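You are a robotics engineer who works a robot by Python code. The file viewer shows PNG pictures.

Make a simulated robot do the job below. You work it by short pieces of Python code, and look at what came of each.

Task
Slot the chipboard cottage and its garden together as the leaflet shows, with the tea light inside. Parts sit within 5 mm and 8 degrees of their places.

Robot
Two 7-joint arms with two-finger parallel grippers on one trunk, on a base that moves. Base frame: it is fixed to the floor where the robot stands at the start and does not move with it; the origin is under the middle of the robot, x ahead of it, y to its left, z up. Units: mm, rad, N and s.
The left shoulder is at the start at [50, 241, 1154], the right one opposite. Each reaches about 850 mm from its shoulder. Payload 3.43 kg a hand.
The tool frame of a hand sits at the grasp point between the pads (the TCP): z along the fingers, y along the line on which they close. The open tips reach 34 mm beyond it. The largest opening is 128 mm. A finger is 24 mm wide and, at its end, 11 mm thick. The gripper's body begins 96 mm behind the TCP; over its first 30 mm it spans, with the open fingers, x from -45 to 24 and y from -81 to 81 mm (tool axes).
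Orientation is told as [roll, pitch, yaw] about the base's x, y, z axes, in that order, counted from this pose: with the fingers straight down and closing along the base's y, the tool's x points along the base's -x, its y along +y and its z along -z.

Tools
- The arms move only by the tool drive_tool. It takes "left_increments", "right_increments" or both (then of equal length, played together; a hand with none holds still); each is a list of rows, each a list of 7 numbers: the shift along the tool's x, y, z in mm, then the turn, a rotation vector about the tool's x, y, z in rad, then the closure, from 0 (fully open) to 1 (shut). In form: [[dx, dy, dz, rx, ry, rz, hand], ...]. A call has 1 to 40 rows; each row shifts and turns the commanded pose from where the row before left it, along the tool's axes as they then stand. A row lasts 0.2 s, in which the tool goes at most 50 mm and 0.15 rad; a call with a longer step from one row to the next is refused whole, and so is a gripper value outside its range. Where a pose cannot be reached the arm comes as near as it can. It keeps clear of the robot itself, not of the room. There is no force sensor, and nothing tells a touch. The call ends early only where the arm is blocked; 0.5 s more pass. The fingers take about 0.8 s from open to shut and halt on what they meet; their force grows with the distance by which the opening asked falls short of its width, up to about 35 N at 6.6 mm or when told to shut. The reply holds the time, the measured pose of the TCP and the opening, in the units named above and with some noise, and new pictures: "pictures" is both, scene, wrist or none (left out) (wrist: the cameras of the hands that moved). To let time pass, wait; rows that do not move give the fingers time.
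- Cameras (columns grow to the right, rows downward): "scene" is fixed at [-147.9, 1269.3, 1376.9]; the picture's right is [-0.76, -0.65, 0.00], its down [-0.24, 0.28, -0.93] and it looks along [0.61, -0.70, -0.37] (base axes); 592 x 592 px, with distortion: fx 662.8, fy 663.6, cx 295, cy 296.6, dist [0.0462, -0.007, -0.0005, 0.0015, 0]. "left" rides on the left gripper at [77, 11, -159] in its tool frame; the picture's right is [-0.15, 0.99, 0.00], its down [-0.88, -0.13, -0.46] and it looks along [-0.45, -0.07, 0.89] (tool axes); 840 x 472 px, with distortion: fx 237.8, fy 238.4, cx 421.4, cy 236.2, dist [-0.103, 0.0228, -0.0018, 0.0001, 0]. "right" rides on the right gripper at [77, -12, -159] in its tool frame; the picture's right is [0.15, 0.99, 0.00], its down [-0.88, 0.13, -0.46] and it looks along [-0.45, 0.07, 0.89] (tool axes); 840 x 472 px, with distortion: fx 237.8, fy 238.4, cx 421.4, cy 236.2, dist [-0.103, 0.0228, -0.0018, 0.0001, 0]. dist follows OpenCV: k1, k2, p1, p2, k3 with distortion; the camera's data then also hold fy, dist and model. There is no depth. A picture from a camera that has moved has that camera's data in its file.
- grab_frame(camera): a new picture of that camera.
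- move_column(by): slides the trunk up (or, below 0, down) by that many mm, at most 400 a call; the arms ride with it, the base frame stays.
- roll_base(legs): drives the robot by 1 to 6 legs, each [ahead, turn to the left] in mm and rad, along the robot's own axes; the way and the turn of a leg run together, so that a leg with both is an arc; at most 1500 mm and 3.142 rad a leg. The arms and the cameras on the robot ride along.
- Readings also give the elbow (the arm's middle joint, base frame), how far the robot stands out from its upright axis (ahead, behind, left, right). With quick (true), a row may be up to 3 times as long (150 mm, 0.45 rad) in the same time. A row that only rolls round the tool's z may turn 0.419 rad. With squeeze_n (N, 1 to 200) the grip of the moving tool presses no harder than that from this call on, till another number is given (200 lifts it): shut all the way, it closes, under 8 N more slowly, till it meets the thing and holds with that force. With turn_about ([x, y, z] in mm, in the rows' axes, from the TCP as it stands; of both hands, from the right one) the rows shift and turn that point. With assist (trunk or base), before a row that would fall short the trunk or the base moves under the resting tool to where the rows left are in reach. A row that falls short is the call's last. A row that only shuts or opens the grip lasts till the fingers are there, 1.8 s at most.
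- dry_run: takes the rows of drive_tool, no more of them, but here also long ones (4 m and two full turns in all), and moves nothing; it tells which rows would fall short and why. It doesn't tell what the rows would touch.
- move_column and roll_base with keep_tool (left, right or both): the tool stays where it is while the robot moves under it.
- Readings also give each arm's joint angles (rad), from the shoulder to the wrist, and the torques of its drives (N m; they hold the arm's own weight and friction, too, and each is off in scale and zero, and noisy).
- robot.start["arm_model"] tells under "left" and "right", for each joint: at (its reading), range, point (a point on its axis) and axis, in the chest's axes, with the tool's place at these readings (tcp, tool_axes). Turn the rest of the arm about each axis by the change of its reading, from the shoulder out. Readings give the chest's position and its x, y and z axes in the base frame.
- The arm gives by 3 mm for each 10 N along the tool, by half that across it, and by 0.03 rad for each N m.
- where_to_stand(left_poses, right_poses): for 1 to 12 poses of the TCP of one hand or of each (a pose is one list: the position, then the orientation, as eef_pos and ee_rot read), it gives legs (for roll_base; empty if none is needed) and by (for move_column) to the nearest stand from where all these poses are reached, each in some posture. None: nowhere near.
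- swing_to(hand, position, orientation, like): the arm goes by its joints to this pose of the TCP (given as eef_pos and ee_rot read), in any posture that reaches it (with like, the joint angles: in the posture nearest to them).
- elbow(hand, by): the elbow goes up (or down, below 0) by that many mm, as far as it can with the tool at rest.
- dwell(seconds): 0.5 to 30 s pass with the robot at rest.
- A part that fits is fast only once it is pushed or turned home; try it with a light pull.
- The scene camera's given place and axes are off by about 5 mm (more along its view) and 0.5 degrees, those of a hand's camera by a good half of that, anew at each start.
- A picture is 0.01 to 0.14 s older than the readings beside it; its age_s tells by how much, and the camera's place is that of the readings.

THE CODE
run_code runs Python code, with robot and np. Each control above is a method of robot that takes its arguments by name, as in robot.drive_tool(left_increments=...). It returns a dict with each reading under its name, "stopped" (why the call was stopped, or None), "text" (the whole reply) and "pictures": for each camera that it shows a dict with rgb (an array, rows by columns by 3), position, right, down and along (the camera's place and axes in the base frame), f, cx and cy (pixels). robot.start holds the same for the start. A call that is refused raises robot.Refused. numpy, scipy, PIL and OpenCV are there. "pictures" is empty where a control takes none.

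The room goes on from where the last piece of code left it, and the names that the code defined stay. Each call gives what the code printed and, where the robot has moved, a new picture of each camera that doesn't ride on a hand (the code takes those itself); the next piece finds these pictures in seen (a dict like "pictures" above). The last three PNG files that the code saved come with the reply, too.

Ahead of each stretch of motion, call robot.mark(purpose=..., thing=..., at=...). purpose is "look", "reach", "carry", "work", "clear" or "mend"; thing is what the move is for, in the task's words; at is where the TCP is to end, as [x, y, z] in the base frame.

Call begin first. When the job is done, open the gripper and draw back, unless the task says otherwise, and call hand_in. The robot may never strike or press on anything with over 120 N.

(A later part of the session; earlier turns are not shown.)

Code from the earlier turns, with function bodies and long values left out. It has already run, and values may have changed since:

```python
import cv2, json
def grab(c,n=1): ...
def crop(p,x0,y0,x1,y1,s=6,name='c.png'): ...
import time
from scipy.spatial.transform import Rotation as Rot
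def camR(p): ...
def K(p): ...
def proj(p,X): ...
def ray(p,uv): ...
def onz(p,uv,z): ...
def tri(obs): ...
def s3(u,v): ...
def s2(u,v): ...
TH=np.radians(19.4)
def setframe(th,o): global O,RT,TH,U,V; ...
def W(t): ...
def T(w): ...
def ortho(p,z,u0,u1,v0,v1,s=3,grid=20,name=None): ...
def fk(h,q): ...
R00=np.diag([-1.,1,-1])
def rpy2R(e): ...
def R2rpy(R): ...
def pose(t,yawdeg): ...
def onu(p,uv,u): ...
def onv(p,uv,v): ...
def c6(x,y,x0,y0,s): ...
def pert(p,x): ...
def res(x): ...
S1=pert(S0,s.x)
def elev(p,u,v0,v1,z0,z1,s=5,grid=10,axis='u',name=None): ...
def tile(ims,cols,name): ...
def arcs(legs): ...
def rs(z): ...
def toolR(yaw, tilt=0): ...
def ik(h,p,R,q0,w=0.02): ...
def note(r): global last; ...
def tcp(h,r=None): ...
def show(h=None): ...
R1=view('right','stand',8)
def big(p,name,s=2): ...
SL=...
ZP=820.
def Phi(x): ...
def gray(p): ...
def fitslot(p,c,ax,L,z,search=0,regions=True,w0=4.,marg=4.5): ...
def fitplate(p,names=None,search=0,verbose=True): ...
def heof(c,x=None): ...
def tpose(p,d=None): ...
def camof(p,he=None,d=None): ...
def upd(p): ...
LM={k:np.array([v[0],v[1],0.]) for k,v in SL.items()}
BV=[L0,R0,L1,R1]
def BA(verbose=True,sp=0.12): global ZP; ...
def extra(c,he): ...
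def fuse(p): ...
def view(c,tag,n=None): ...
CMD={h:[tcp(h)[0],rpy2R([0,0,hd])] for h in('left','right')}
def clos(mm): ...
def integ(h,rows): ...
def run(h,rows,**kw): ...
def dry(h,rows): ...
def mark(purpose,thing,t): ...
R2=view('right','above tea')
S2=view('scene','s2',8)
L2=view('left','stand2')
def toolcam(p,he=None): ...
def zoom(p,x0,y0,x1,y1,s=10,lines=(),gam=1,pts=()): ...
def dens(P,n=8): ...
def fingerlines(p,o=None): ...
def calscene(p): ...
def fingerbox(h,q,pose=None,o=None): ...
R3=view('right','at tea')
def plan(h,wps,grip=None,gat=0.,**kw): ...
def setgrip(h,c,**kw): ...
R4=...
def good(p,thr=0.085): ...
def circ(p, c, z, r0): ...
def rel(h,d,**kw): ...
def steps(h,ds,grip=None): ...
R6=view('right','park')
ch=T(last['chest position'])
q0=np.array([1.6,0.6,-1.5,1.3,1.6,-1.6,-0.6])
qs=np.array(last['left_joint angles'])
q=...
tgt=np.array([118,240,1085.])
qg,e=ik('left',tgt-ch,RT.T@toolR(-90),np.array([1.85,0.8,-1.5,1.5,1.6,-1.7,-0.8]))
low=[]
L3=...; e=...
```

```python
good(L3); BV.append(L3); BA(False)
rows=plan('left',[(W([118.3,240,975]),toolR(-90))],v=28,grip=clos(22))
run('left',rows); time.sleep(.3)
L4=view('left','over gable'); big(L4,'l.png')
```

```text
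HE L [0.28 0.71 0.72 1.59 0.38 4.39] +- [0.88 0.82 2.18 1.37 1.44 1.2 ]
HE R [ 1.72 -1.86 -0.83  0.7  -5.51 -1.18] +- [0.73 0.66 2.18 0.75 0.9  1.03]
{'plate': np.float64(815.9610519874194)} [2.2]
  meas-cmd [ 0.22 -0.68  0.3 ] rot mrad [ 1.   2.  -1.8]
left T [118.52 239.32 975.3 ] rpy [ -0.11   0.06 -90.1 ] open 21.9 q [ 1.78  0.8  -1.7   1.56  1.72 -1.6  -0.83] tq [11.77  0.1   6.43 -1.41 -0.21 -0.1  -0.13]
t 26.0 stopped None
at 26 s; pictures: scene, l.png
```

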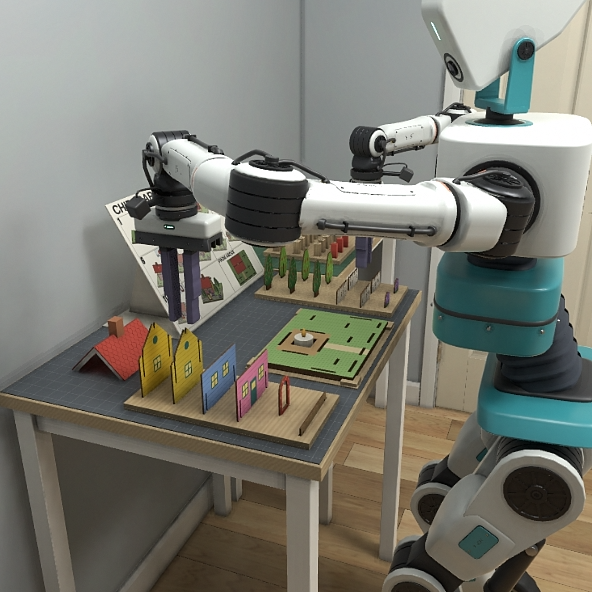

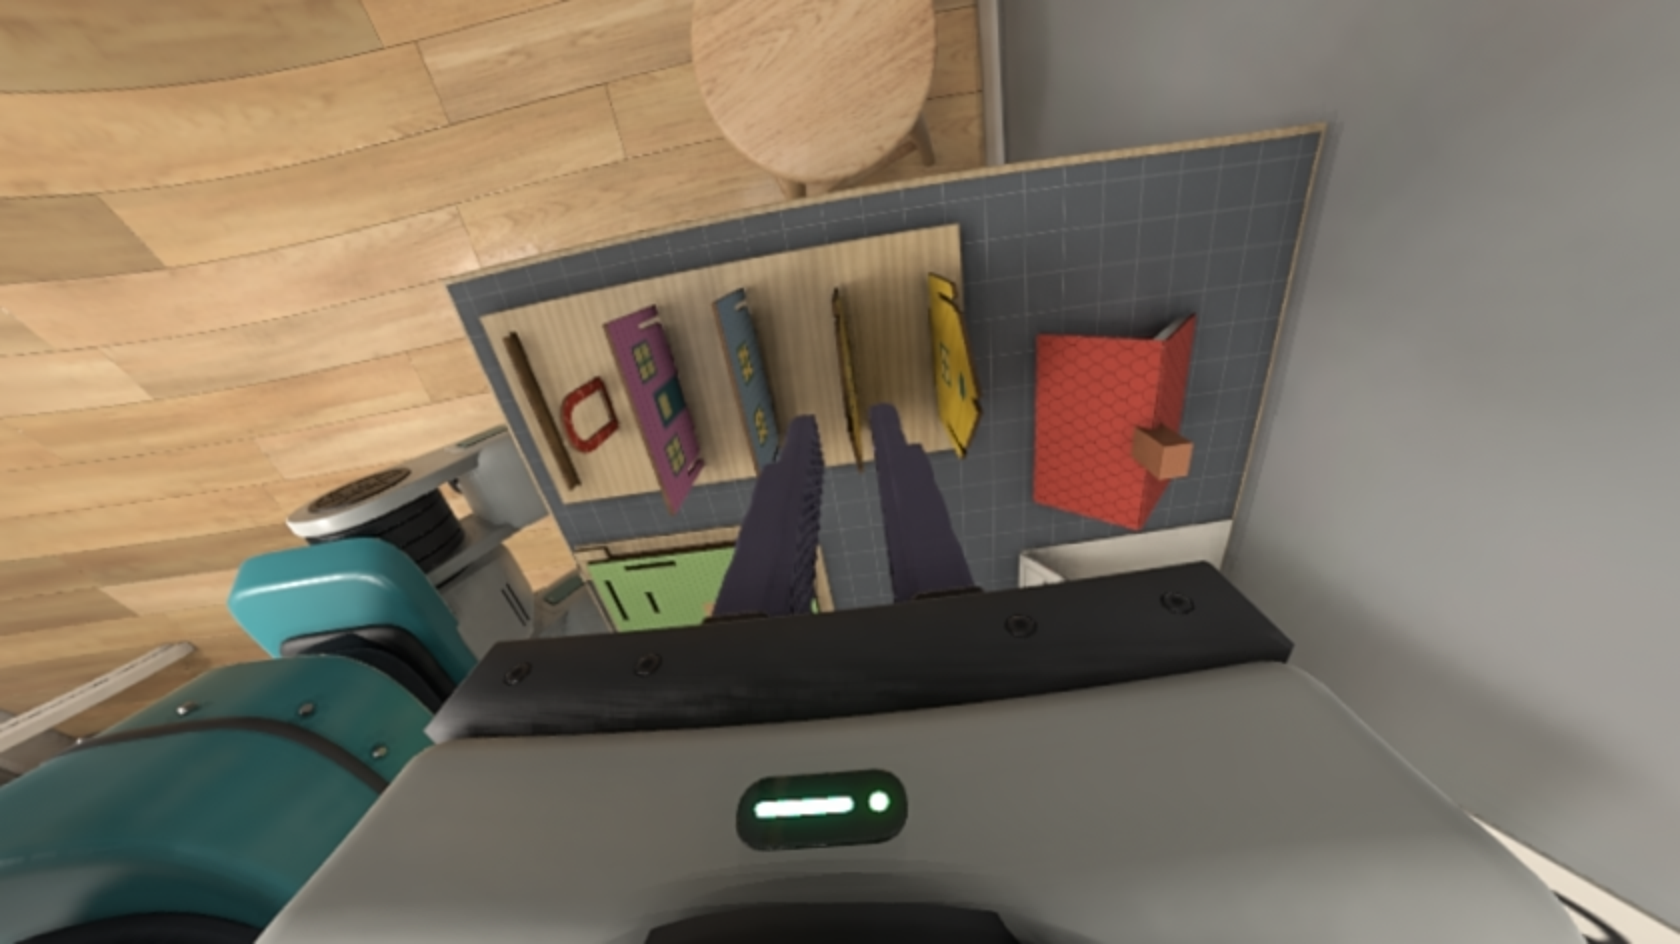

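```python
L4['fit']=fitplate(L4,['fL','fFL','t1'],search=0); good(L4); BV.append(L4); BA(False)
tile([elev(R6,118-1.5,180,300,805,940,4),elev(R3,178-1.5,180,300,805,940,4),elev(S2,118-1.5,180,300,805,940,4),elev(S2,178-1.5,180,300,805,940,4),elev(R4,58-1.5,175,305,805,900,3.6),elev(R4,-2-1.5,175,305,805,900,3.6),elev(L4,-2+1.5,175,305,805,900,3.6),elev(L4,-55+1.5,200,280,805,900,5)],4,'e1.png')
tile([zoom(L4,395,135,455,245,9,gam=1.5),zoom(L4,445,125,505,240,8.5 and 8,gam=1.5),zoom(L4,290,140,400,262,8,gam=1.5)],3,'z.png') if False else None
a=zoom(L4,245,125,505,262,7,gam=1.5); a.save('z.png')
```

```text
fL d=  0.41  -1.25 L=46.5 w=4.14 sg=0.61 an=0.005 rms=0.105 px=2.06
  fFL d=  0.23  -1.61 L=47.5 w=4.67 sg=0.65 an=-0.002 rms=0.035 px=2.12
   t1 d=  0.21  -1.37 L=24.7 w=4.83 sg=0.66 an=-0.005 rms=0.031 px=2.04
HE L [0.65 0.15 0.75 1.29 0.1  4.72] +- [0.85 0.74 2.18 1.34 1.43 1.19]
HE R [ 2.16 -2.19 -0.78  0.78 -5.61 -0.93] +- [0.68 0.6  2.18 0.75 0.9  1.03]
{'plate': np.float64(815.9566534847681)} [2.19]
at 26 s; pictures: e1.png, z.png
```

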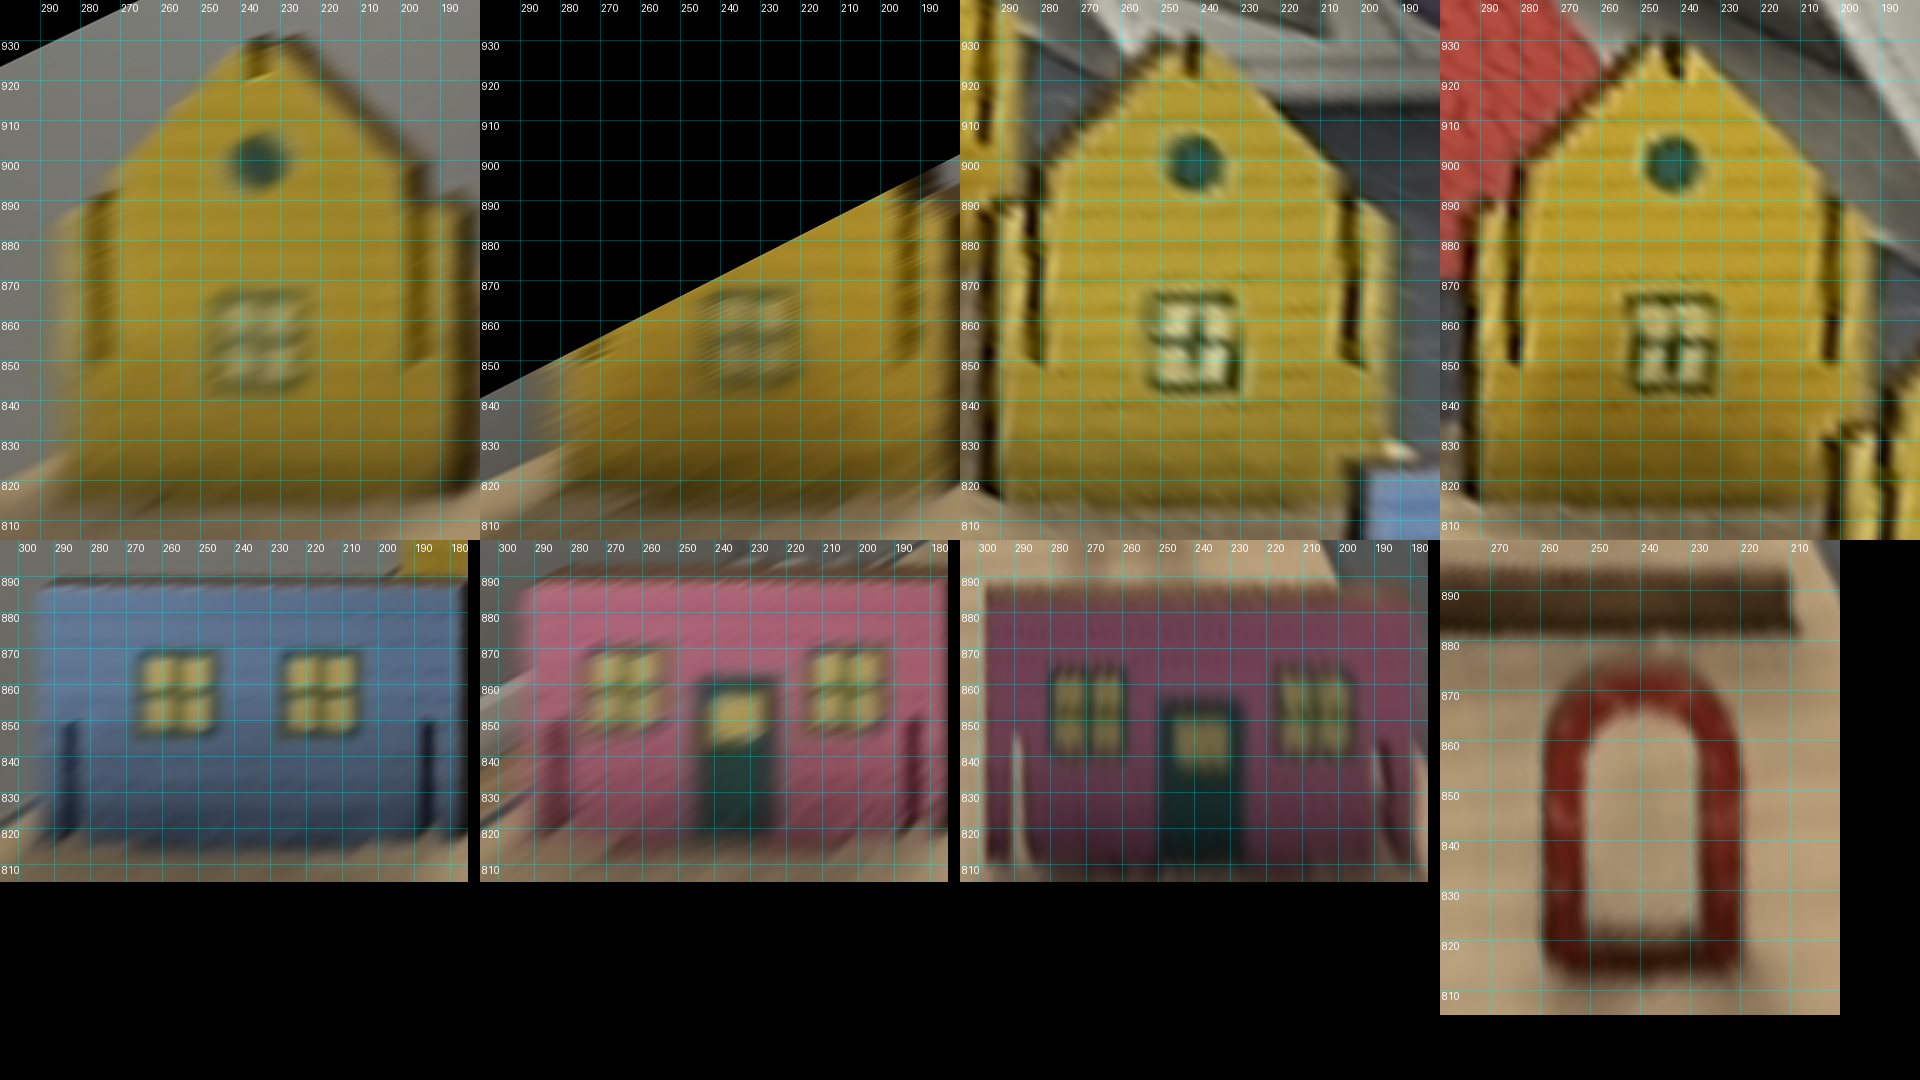

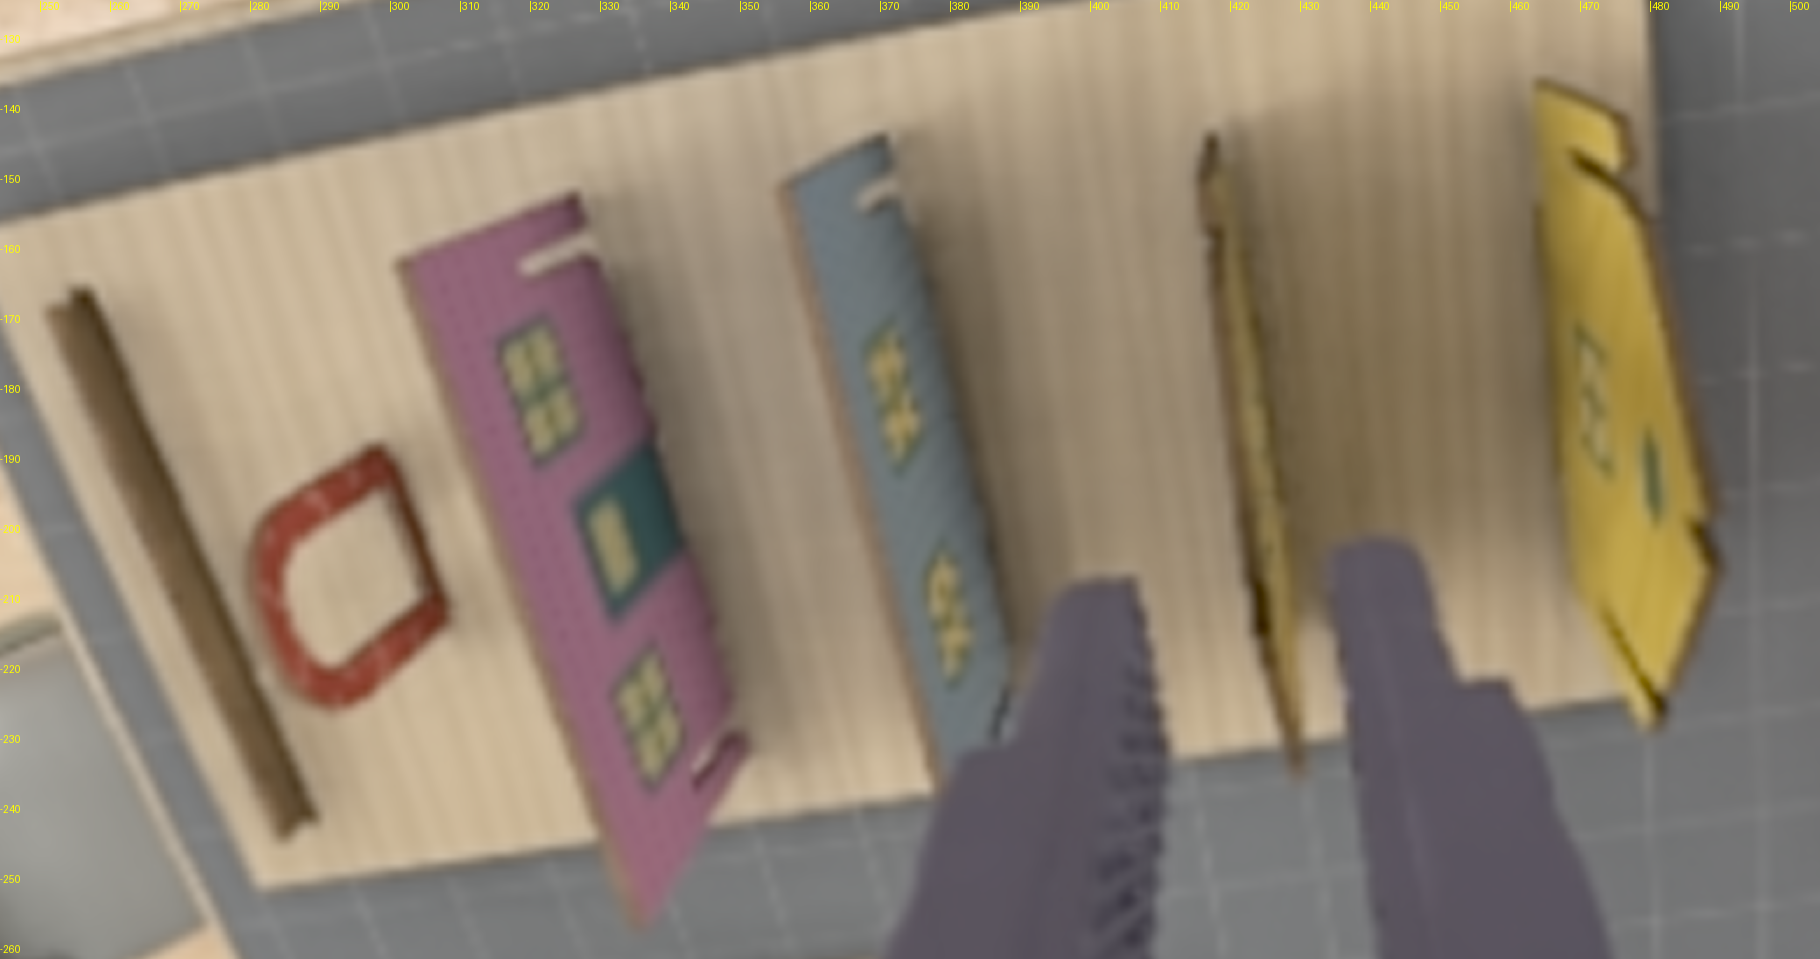

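```python
def sym(half): 
    half=[list(x) for x in half]; return np.array(half+[[-s,h] for s,h in half[::-1]],float)
def o_gable(w=48,he=69,ha=116.5,sl=40,hs=35,tab=None,sw=2.6):
    top=lambda s: he+(ha-he)*(1-s/w)
    b=[[tab[0],-tab[1]],[tab[0],0]] if tab else []
    return sym(b+[[w,0],[w,he],[sl+sw,top(sl+sw)],[sl+sw,hs],[sl-sw,hs],[sl-sw,top(sl-sw)],[sw,top(sw)],[sw,ha-11]])
def o_wall(w=58,h=72,sl=50,hs=35,tab=None,sw=2.6):
    b=[[tab[0],-tab[1]],[tab[0],0]] if tab else []
    return sym(b+[[sl-sw,0],[sl-sw,hs],[sl+sw,hs],[sl+sw,0],[w,0],[w,h]])
def ppose(t,ang=90,lean=0,tip=0):
    # part frame in world: x along the part, y normal, z up. ang: direction of x in the table frame (deg); lean about x, tip about y (rad)
    return W(t), RT@Rot.from_euler('z',ang,degrees=True).as_matrix()@Rot.from_rotvec([lean,tip,0]).as_matrix()
def solid(out,pose,th=3.,step=25):
    P=[]; 
    for a,b in zip(out,np.roll(out,-1,0)):
        n=max(1,int(np.ceil(np.linalg.norm(b-a)/step))); P+=list(np.linspace(a,b,n,endpoint=False))
    P=np.array(P); o,R=pose
    F=[np.c_[P[:,0],np.full(len(P),y),P[:,1]]@R.T+o for y in(-th/2,th/2)]
    d=np.roll(P,-1,0)-P; area=np.sum(P[:,0]*np.roll(P[:,1],-1)-np.roll(P[:,0],-1)*P[:,1])
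    N=np.c_[d[:,1],np.zeros(len(P)),-d[:,0]]*np.sign(area); N/=np.linalg.norm(N,axis=1,keepdims=True)+1e-12
    return F,N@R.T
SS=8
def layers(p,out,pose,roi,th=3.,sg=.7):
    x0,y0,x1,y1=roi; F,N=solid(out,pose,th); c=p['position']; uv=[proj(p,f) for f in F]
    S=[np.round((((u-[x0,y0])+.5)*SS-.5)*16).astype(np.int32) for u in uv]
    lab=np.zeros(((y1-y0)*SS,(x1-x0)*SS),np.uint8); n=len(N)
    vis=np.einsum('ij,ij->i',N,c-F[0])>0; dist=np.linalg.norm(F[0]-c,axis=1)
    for i in np.argsort(-dist):
        if vis[i]:
            j=(i+1)%n; cv2.fillConvexPoly(lab,np.array([S[0][i],S[0][j],S[1][j],S[1][i]]),2 if N[i,2]>.3 else 3,cv2.LINE_8,4)
    sd=(c-pose[0])@pose[1][:,1]
    if abs(sd)>th/2: cv2.fillPoly(lab,[S[1 if sd>0 else 0]],1,cv2.LINE_8,4)
    A=np.stack([cv2.resize((lab==k).astype(np.float32),None,fx=2/SS,fy=2/SS,interpolation=cv2.INTER_AREA) for k in(1,2,3)],-1)
    A=cv2.GaussianBlur(A,(0,0),2*np.sqrt(max(sg**2-1/12,.05))); A=cv2.resize(A,None,fx=.5,fy=.5,interpolation=cv2.INTER_AREA)
    return np.dstack([1-A.sum(2),A])
def fingermask(p):
    m=np.zeros(p['rgb'].shape[:2],np.uint8)
    if p['name']=='scene': return m
    q=toolcam(p); o=p['open']/2
    for sg in(-1,1):
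        for z0,z1,t0,t1 in[(0,33.5,11,11),(-96,3,20,18)]:
            X=np.array([[x,sg*(o+y*t+.5),z] for x in(-12,12) for y in(0,1) for z,t in((z0,t0),(z1,t1))])
            cv2.fillConvexPoly(m,cv2.convexHull(np.round(proj(q,X)).astype(np.int32)),1)
    m[292:,]=np.maximum(m[292:,],(np.abs(np.arange(840)-430)<230)[None]*1)
    return cv2.dilate(m,np.ones((3,3),np.uint8))
def outl(p,out,pose,th=3.):
    F,N=solid(out,pose,th,10); return [proj(p,np.r_[f,f[:1]]) for f in F]
def fitpart(views,model,x0,dx,prior=None,iters=6,minh=1.5,verbose=True,th=3.,keep=None):
    # model(x,p)->(outline,pose); dx finite-difference steps; prior: sigmas round x0
    x0=np.array(x0,float); x=x0.copy(); dx=np.array(dx,float); prior=np.array(prior if prior is not None else dx*50,float)
    for it in range(iters):
        H=np.diag(1/prior**2); g=(x0-x)/prior**2; stats=[]
        for p in views:
            out,pose=model(x,p); F,N=solid(out,pose,th,2); uv=np.r_[proj(p,F[0]),proj(p,F[1])]
            hh,ww=p['rgb'].shape[:2]; roi=[max(0,int(uv[:,0].min())-9),max(0,int(uv[:,1].min())-9),min(ww,int(uv[:,0].max())+10),min(hh,int(uv[:,1].max())+10)]
            if roi[2]-roi[0]<12 or roi[3]-roi[1]<12: continue
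            sg=.72 if it>=2 else 1.2
            I=p['f32'][roi[1]:roi[3],roi[0]:roi[2]].astype(float)
            if it<2: I=cv2.GaussianBlur(I,(0,0),.95)
            I=I@np.array([[.3,.59,.11],[.25,-.21,-.04],[-.08,-.17,.25]]).T
            A=layers(p,out,pose,roi,th,sg); D=[]
            for k in range(len(x)):
                e=np.eye(len(x))[k]*dx[k]; D.append((layers(p,*model(x+e,p),roi,th,sg)-layers(p,*model(x-e,p),roi,th,sg))/(2*dx[k]))
            D=np.array(D)
            if 'fm' not in p: p['fm']=fingermask(p)
            M=p['fm'][roi[1]:roi[3],roi[0]:roi[2]]==0
            loc=(np.r_[F[0],F[1]]-pose[0])@pose[1]; ok=loc[:,2]>minh
            if keep is not None: ok&=keep(loc,p)
            cs=np.unique(np.round((uv[ok]-roi[:2])/4).astype(int),axis=0)*4; Ws=[]
            for cx,cy in cs:
                if cx<4 or cy<4 or cx+5>M.shape[1] or cy+5>M.shape[0]: continue
                sl=(slice(cy-4,cy+5),slice(cx-4,cx+5)); m=M[sl]
                if m.sum()<45: continue
                a=A[sl][m]; y=I[sl][m]; mu=y.mean(0); y=y-mu
                Pm=np.linalg.solve(a.T@a+.03*np.eye(4),a.T); C=Pm@y; r=y-a@C
                J=np.einsum('kpl,lc->kpc',D[:,sl[0],sl[1]][:,m],C); J=J-np.einsum('pq,kqc->kpc',a@Pm,J)
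                v=(r**2).mean()+.5; ex=1-(r**2).sum()/((y**2).sum()+1e-6)
                w=1/v*(1/(1+((1-ex)/.08)**2))/8
                J=J.reshape(len(x),-1); H+=w*J@J.T; g+=w*J@r.ravel(); Ws.append(ex)
            stats.append((len(Ws),round(float(np.median(Ws)),3) if Ws else 0))
        st=np.linalg.solve(H,g); x=x+st*(1.3 if it<iters-1 else 1)
    sd=np.sqrt(np.diag(np.linalg.inv(H)))
    if verbose: print('fit',np.round(x,3).tolist(),'sd',np.round(sd,3).tolist(),'step',np.round(st,2).tolist(),stats)
    return x,sd
def ovl(p,out,pose,size=480,gam=1.4,extra=(),pad=8):
    L=outl(p,out,pose); uv=np.concatenate(L); a=uv.min(0)-pad; b=uv.max(0)+pad; s=max(2,int(size/max(b-a)))
    return zoom(p,a[0],a[1],b[0],b[1],s,[(l,(255,0,0,130)) for l in L]+list(extra),gam)
calscene(S2)
t0=time.time()
mg=lambda x,p:(o_gable(x[4],x[5],x[6]),ppose([x[0],x[1],815.],90,x[2]/100,x[3]/100))
vs=[L4,L3,R6,R1,R2]
xg1,_=fitpart(vs,mg,[117,238.5,0,0,48,70,117],[.3]*7,prior=[3,3,2,.5,2,3,3])
xg2,_=fitpart([L4,L3,R6,R1,R2],mg,[177,238.5,0,0,48,70,117],[.3]*7,prior=[3,3,2,.5,2,3,3]); print(time.time()-t0)
tile([ovl(p,*mg(xg1,p)) for p in [L4,R6,R2,S2]]+[ovl(p,*mg(xg2,p)) for p in [L4,R6,R2,S2]],4,'f.png')
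```

```text
['gL', 'gR', 'wF', 'wB', 'fFL', 'b1', 't1', 't2', 't3'] [-6.69  6.23  6.75  7.45  2.98 -4.97] 0.05013432283762437
fit [117.672, 237.791, -0.849, 0.682, 46.523, 68.202, 114.13] sd [0.065, 0.213, 0.074, 0.253, 0.365, 0.434, 0.191] step [-0.01, -0.21, 0.03, 0.85, 0.52, -0.96, -0.44] [(45, 0.828), (27, 0.742), (112, 0.472), (45, 0.469), (118, 0.582)]
fit [176.52, 239.664, 0.242, -0.242, 49.882, 69.213, 116.904] sd [0.125, 0.162, 0.138, 0.216, 0.207, 0.216, 0.201] step [-0.08, -0.37, 0.07, 0.44, 0.0, 0.18, -0.1] [(62, 0.702), (38, 0.554), (102, 0.402), (48, 0.654), (143, 0.452)]
4.97705340385437
at 26 s; pictures: f.png
```

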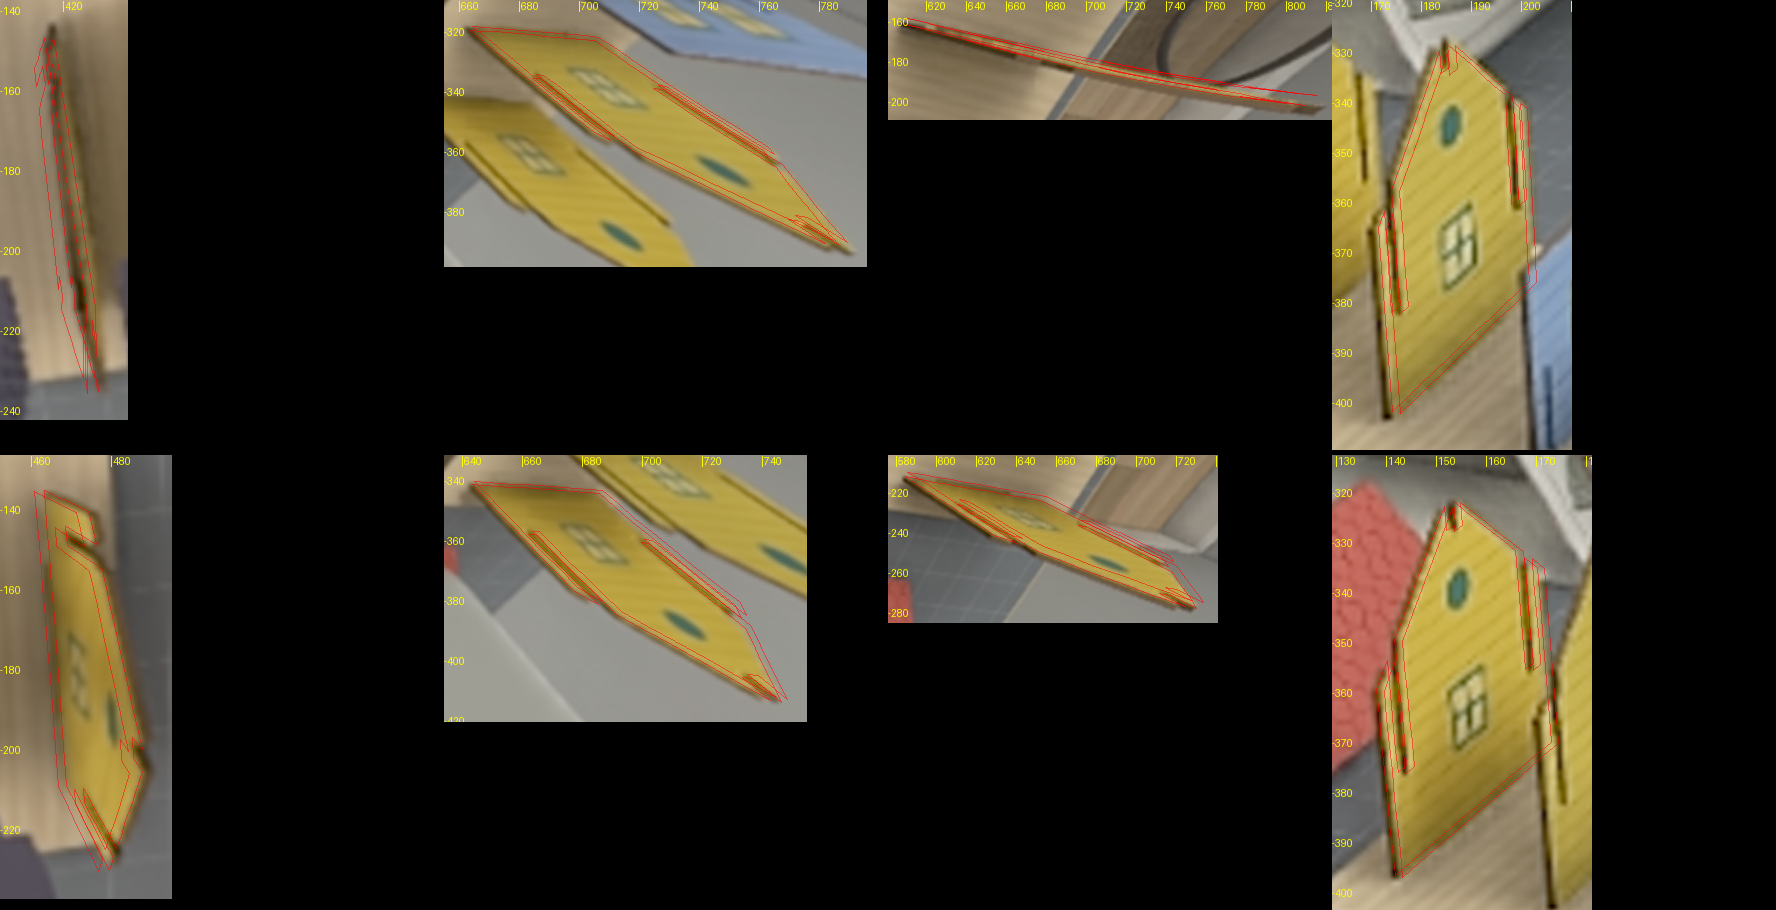

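```python
xg1,_=fitpart([L4,L3,R6,R1,R2],mg,[119.3,238.5,0,0,48,70,117],[.3]*7,prior=[3,3,2,.5,2,3,3],iters=8)
xg2,_=fitpart([L4,L3,R6,R1,R2],mg,[179.3,238.5,0,0,48,70,117],[.3]*7,prior=[3,3,2,.5,2,3,3],iters=8)
tile([ovl(p,*mg(xg1,p)) for p in [L4,R6,R2,S2]]+[ovl(p,*mg(xg2,p)) for p in [L4,R6,R2,S2]],4,'f.png')
```

```text
fit [119.381, 238.448, 0.379, 1.02, 49.344, 68.519, 116.418] sd [0.018, 0.035, 0.02, 0.054, 0.051, 0.067, 0.036] step [-0.0, -0.28, -0.01, 0.39, -0.02, -0.05, -0.0] [(49, 0.829), (30, 0.556), (126, 0.927), (43, 0.799), (136, 0.916)]
fit [179.496, 238.836, 0.293, 0.679, 49.47, 68.502, 117.287] sd [0.023, 0.037, 0.026, 0.049, 0.037, 0.056, 0.046] step [-0.0, -0.02, 0.03, 0.08, 0.03, -0.1, -0.05] [(67, 0.904), (39, 0.799), (96, 0.924), (49, 0.87), (142, 0.903)]
at 26 s; pictures: f.png
```

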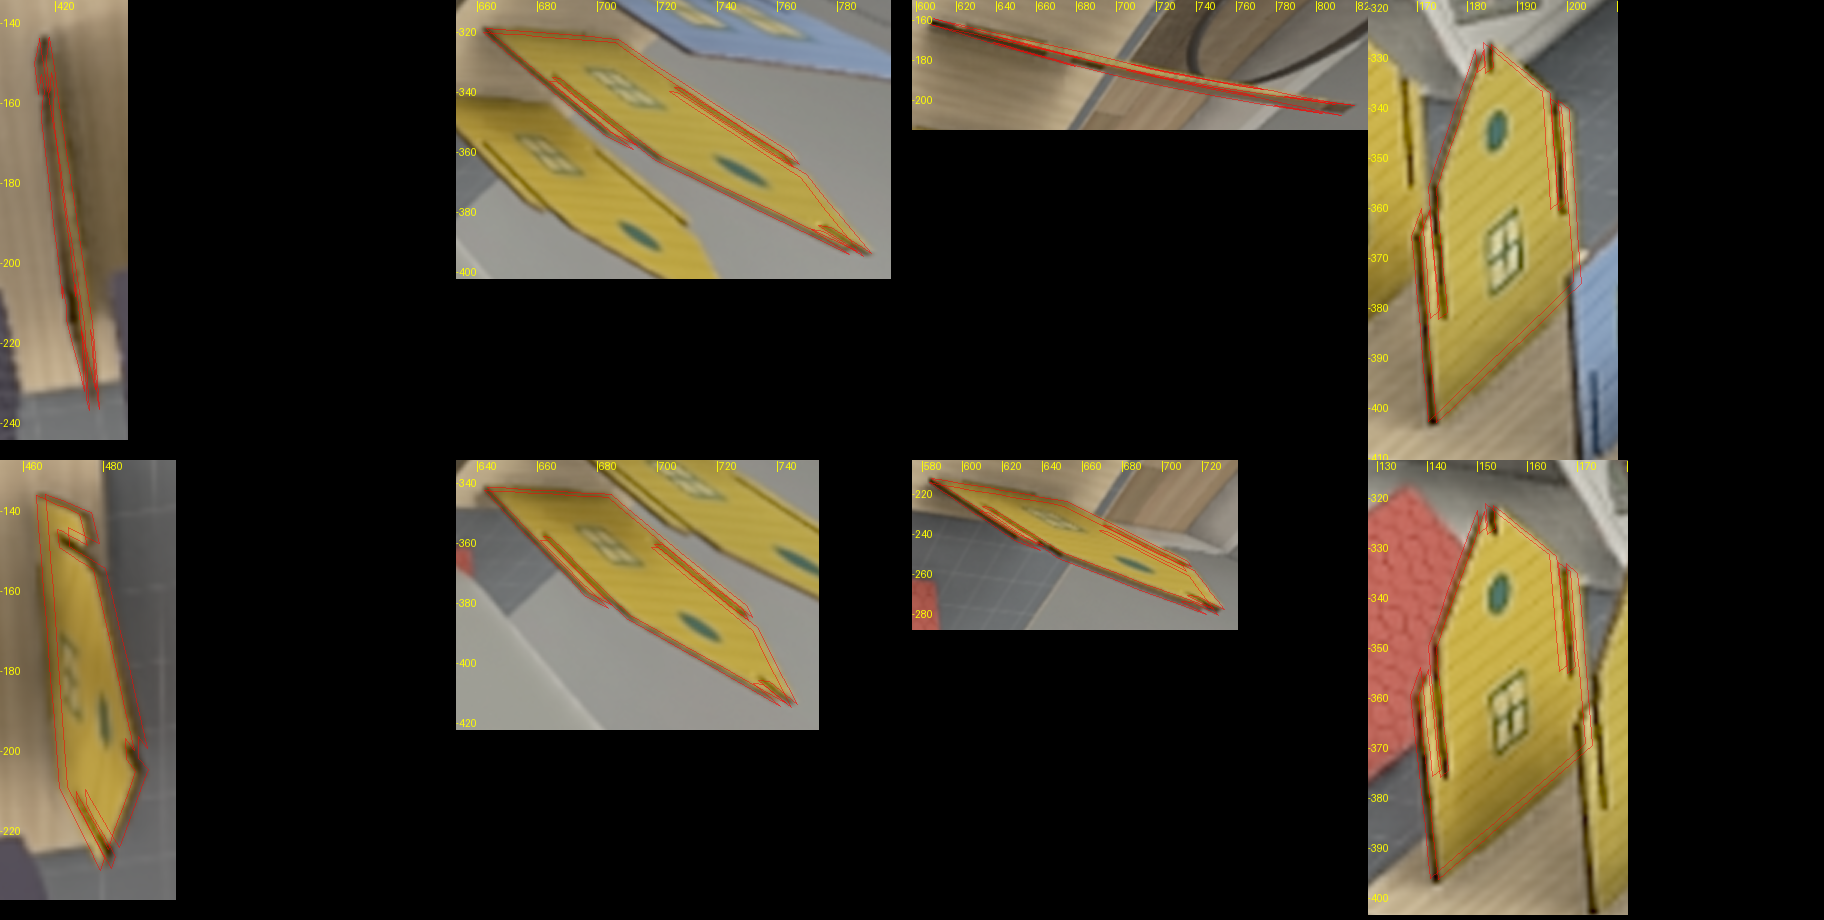

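```python
def goto(h,p,t,**kw):
    # shift so that the TCP (as estimated in view p) ends at table point t
    d=W(t)-tpose(p)[0]+ (p['cmd'][0]-CMD[h][0]); print('shift',d@RT); return plan(h,[(CMD[h][0]+d,CMD[h][1])],**kw)
print(T(tpose(L4)[0]))
run('left',goto('left',L4,[119.5,238.7,909],v=24))
L5=view('left','at gable1 open')
setgrip('left',1)
L6=view('left','at gable1 shut')
go_=o_gable(49.4,68.5,117)
tile([zoom(p,375,115,475,295,5,[(l,(255,0,0,130)) for l in outl(p,go_,ppose([119.4,238.7,815.]))]+fingerlines(p),1.6) for p in(L5,L6)]+[zoom(p,375,115,475,295,5,[],1.6) for p in(L6,)],3,'f.png')
```

```text
[117.8  238.71 975.87]
shift [  1.7   -0.01 -66.87]
  meas-cmd [ 0.84 -0.11 -0.33] rot mrad [ 1.   2.  -1.8]
left T [120.84 239.88 907.8 ] rpy [ -0.11   0.06 -90.1 ] open 21.9 q [ 1.69  0.8  -1.76  1.57  1.65 -1.46 -0.82] tq [11.34  0.11  6.27 -0.94 -0.29 -0.09 -0.17]
t 27.7 stopped None
  meas-cmd [ 0.49 -0.2  -0.43] rot mrad [ 0.   2.  -1.8]
left T [120.49 239.79 907.7 ] rpy [ -0.11   0.   -90.1 ] open 2.7 q [ 1.69  0.8  -1.76  1.57  1.65 -1.46 -0.82] tq [11.72 -0.31  6.5  -1.62 -0.32 -0.05 -0.21]
t 28.4 stopped None
at 28 s; pictures: scene, f.png
```

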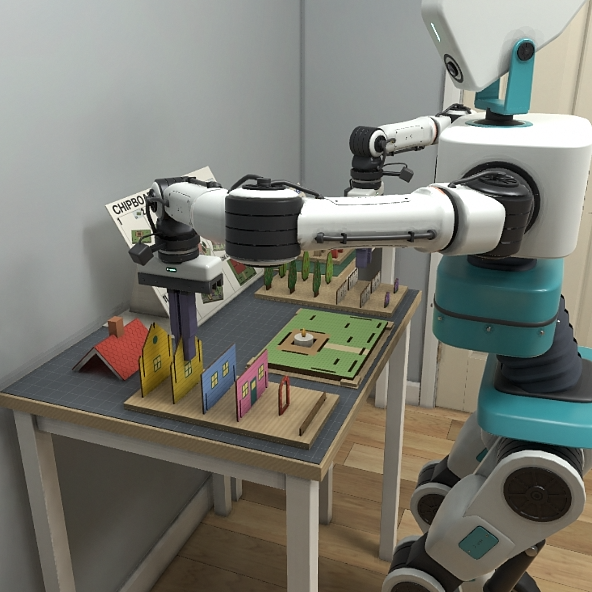

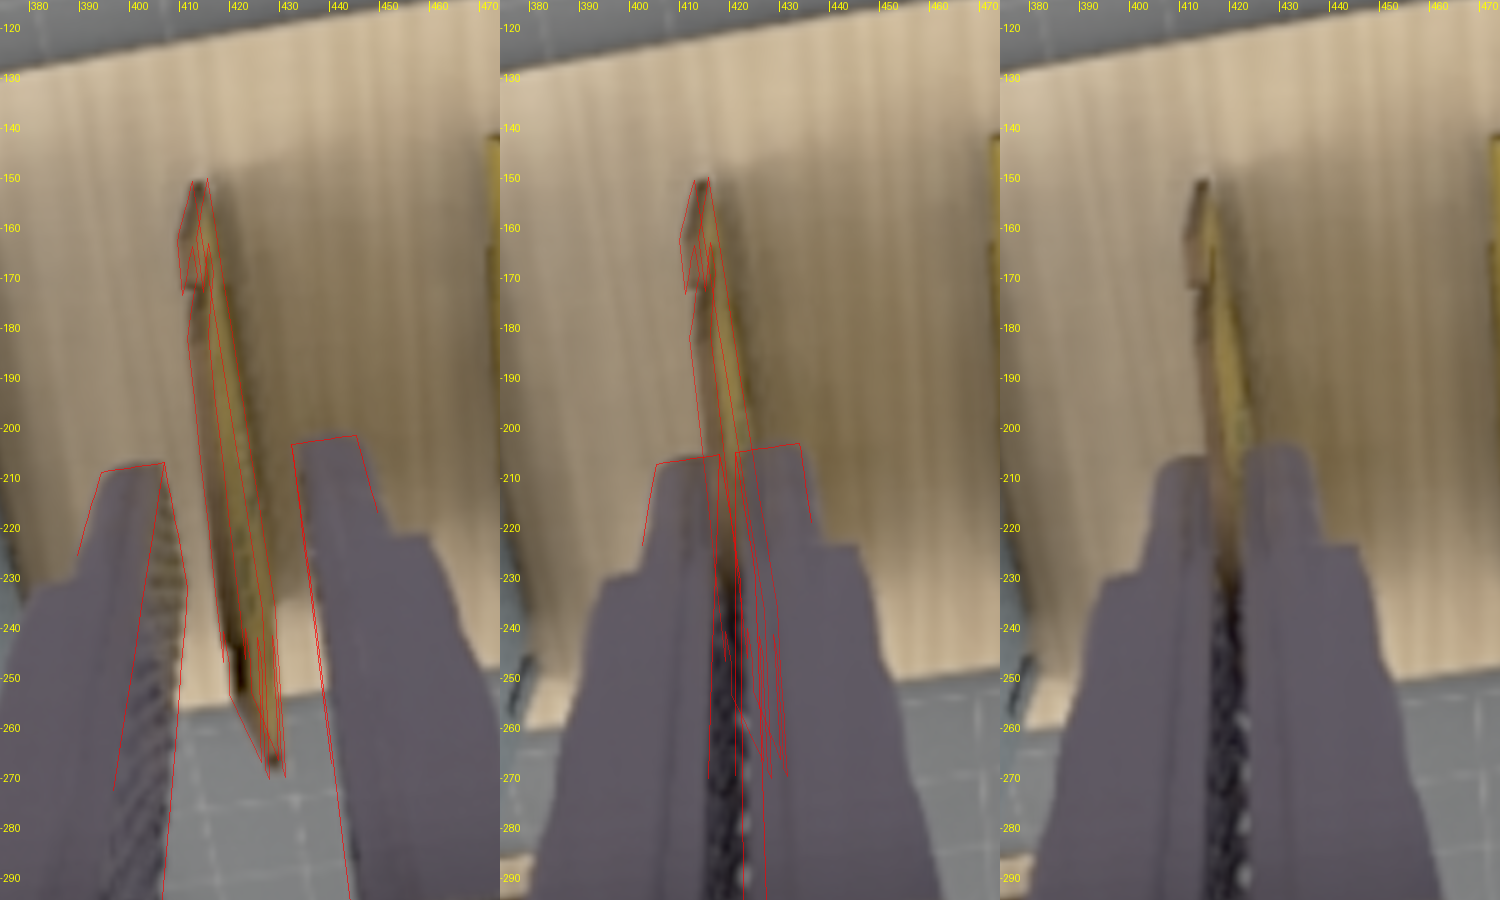

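```python
def slot(k): return np.array([*LM[k][:2],ZP])
print({k:slot(k).round(2).tolist() for k in SL})
c0=T(CMD['left'][0]); s_=slot('gR')
mark('carry','gable',[s_[0],s_[1],909])
rows=plan('left',[(W(c0+[0,0,62]),toolR(-90)),(W([119,140,971]),toolR(-68)),(W([s_[0],s_[1],968]),toolR(0)),(W([s_[0],s_[1],926]),toolR(0))],v=38,w=.14,blend=44,vend=7)
print(len(rows)); run('left',rows); time.sleep(.3)
L7=view('left','gable1 hover'); R7=view('right','gable1 hover'); S7=view('scene','s7')
L7['fit']=fitplate(L7,search=2); big(L7,'l.png')
tile([elev(R7,s_[1]-1.5,-70,70,805,950,5,axis='v'),elev(S7,s_[1]+1.5,-70,70,805,950,5,axis='v')],2,'e1.png')
```

```text
{'gL': [-0.43, 48.4, 815.96], 'gR': [-0.32, -51.79, 815.96], 'wF': [-40.29, -1.83, 815.96], 'wB': [39.78, -1.79, 815.96], 'fL': [-73.51, 95.41, 815.96], 'fR': [-73.24, -148.92, 815.96], 'fFL': [-118.49, 61.27, 815.96], 'fFR': [-118.34, -64.89, 815.96], 'arch': [-118.42, -1.79, 815.96], 'b1': [-81.35, -42.88, 815.96], 'b2': [-118.25, -128.9, 815.96], 't1': [-85.47, 55.34, 815.96], 't2': [-57.21, -104.87, 815.96], 't3': [22.95, -116.96, 815.96]}
16
  meas-cmd [-1.01 -1.07 -0.5 ] rot mrad [-6.   -1.99 -3.6 ]
left T [ -1.33 -52.86 925.5 ] rpy [-0.34 -0.11 -0.21] open 2.7 q [ 1.8   0.13 -1.79  1.7   1.78 -1.35  1.52] tq [10.88  1.8   5.89 -1.81 -0.26 -0.01 -0.13]
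t 32.0 stopped None
   gL d= -0.35   0.91 L=53.0 w=5.08 sg=0.63 an=0.004 rms=0.060 px=1.16
   gR d=  3.56   1.82 L=58.5 w=3.50 sg=0.82 an=-0.005 rms=0.342 px=1.16
   wF d= -0.20   0.84 L=63.4 w=5.06 sg=0.93 an=-0.004 rms=0.068 px=1.06
   wB d= -0.27   0.89 L=63.6 w=5.10 sg=0.65 an=-0.004 rms=0.113 px=1.34
   fL d= -0.35   0.51 L=46.7 w=5.18 sg=0.69 an=0.005 rms=0.047 px=1.07
   fR d=  0.29   0.89 L=47.0 w=5.05 sg=0.80 an=0.003 rms=0.047 px=1.14
  fFL d= -0.13   0.57 L=47.0 w=5.11 sg=0.80 an=-0.002 rms=0.071 px=0.85
  fFR d=  0.14   0.81 L=47.0 w=5.17 sg=0.79 an=-0.003 rms=0.062 px=0.88
 arch d= -0.00   0.64 L=33.1 w=5.17 sg=0.81 an=-0.005 rms=0.068 px=0.86
   b1 d= -0.04   0.84 L=27.1 w=4.94 sg=0.81 an=-0.003 rms=0.062 px=0.95
   b2 d=  0.20   0.92 L=26.8 w=5.11 sg=0.78 an=-0.005 rms=0.051 px=0.90
   t1 d= -0.20   0.56 L=25.0 w=5.09 sg=0.90 an=-0.005 rms=0.070 px=0.93
   t2 d=  0.06   1.01 L=25.0 w=5.04 sg=0.76 an=-0.001 rms=0.054 px=1.04
   t3 d=  0.00   1.23 L=25.2 w=5.43 sg=0.65 an=0.003 rms=0.061 px=1.31
at 32 s; pictures: scene, l.png, e1.png
```

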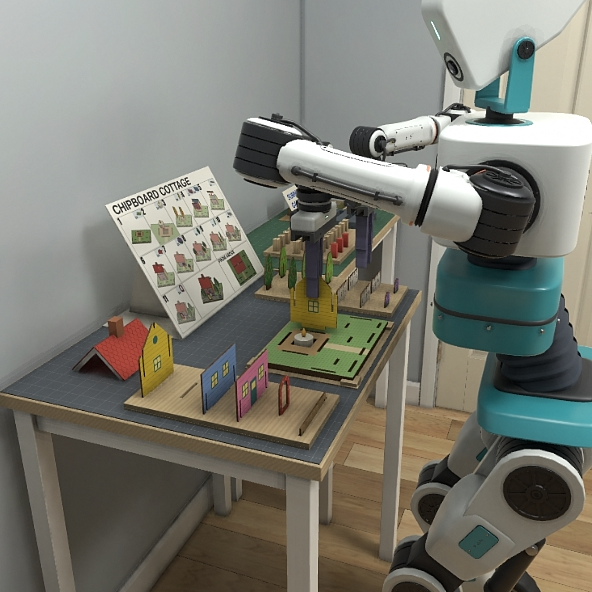

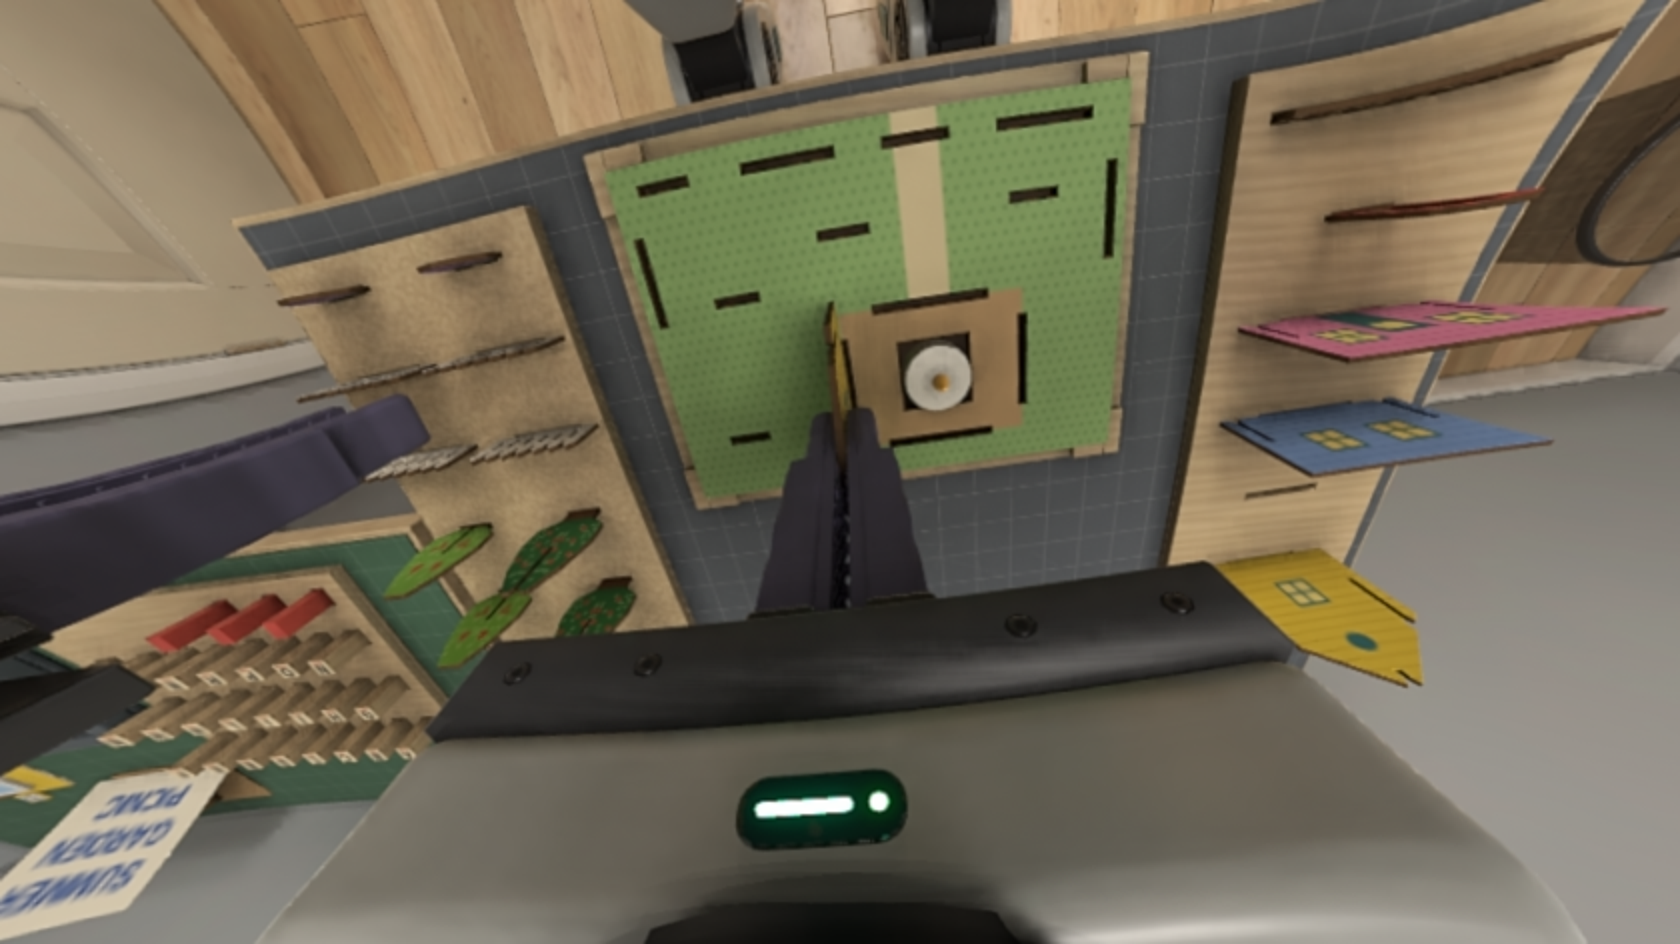

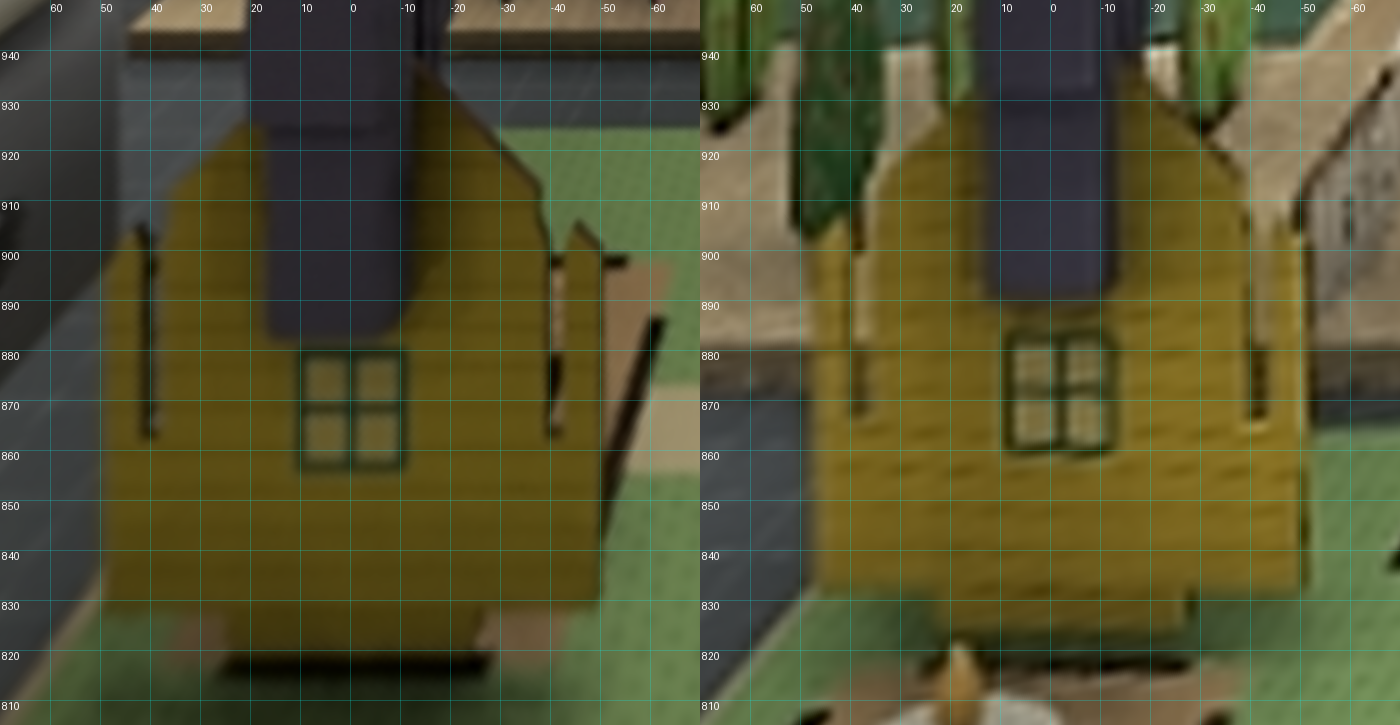

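```python
good(L7); BV.append(L7)
R7['fit']=fitplate(R7,['fL','fR','fFL','fFR','arch','b1','b2','t1','t2','t3'],verbose=False); good(R7); BV.append(R7); BA(False)
print(L7['d']*[1,1,1,1e3,1e3,1e3],R7['d']*[1,1,1,1e3,1e3,1e3])
calscene(S2)
for k in('position','right','down','along'): S7[k]=S1[k]
s_=slot('gR'); print('slot',s_,'tcp',T(tpose(L7)[0]),np.degrees(Rot.from_matrix(RT.T@tpose(L7)[1]@R00).as_euler('xyz')))
mg2=lambda x,p:(o_gable(x[6],68.5,117,tab=(x[7],x[8])),ppose(x[:3],x[3],x[4]/100,x[5]/100))
xx,_=fitpart([L7,R7,S7],mg2,[-.8,-53.5,831,-.2,0.6,0,49.4,25,8.5],[.3]*9,prior=[2,2,2,.3,.3,.5,1,2,2],iters=8,minh=-20)
tile([ovl(p,*mg2(xx,p),size=620) for p in [L7,R7,S7]],3,'f.png')
```

```text
HE L [ 0.61 -0.31  0.64  0.3   0.68  5.39] +- [0.7  0.54 2.15 0.95 1.12 1.  ]
HE R [ 2.36 -1.84 -0.62  0.75 -5.6  -1.32] +- [0.6  0.51 2.15 0.64 0.79 0.9 ]
{'plate': np.float64(815.8370321772612)} [2.16]
[ 0.02 -0.37  0.08 -0.04  0.04 -0.97] [ 0.16 -0.15  0.45  0.24  0.02  0.23]
['gL', 'gR', 'wF', 'wB', 'fFL', 'b1', 't1', 't2', 't3'] [-6.92  5.87  6.5   7.53  3.05 -4.73] 0.05072219298396593
slot [ -0.6  -51.4  815.84] tcp [ -1.01 -53.33 926.4 ] [-0.29 -0.12 -0.26]
fit [-1.149, -53.755, 832.101, -0.279, -0.57, -0.246, 49.133, 25.02, 9.444] sd [0.071, 0.051, 0.049, 0.064, 0.044, 0.1, 0.053, 0.334, 0.124] step [0.03, 0.04, 0.0, 0.04, -0.01, -0.05, -0.02, -0.06, 0.08] [(43, 0.876), (100, 0.633), (77, 0.367)]
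at 32 s; pictures: f.png
```

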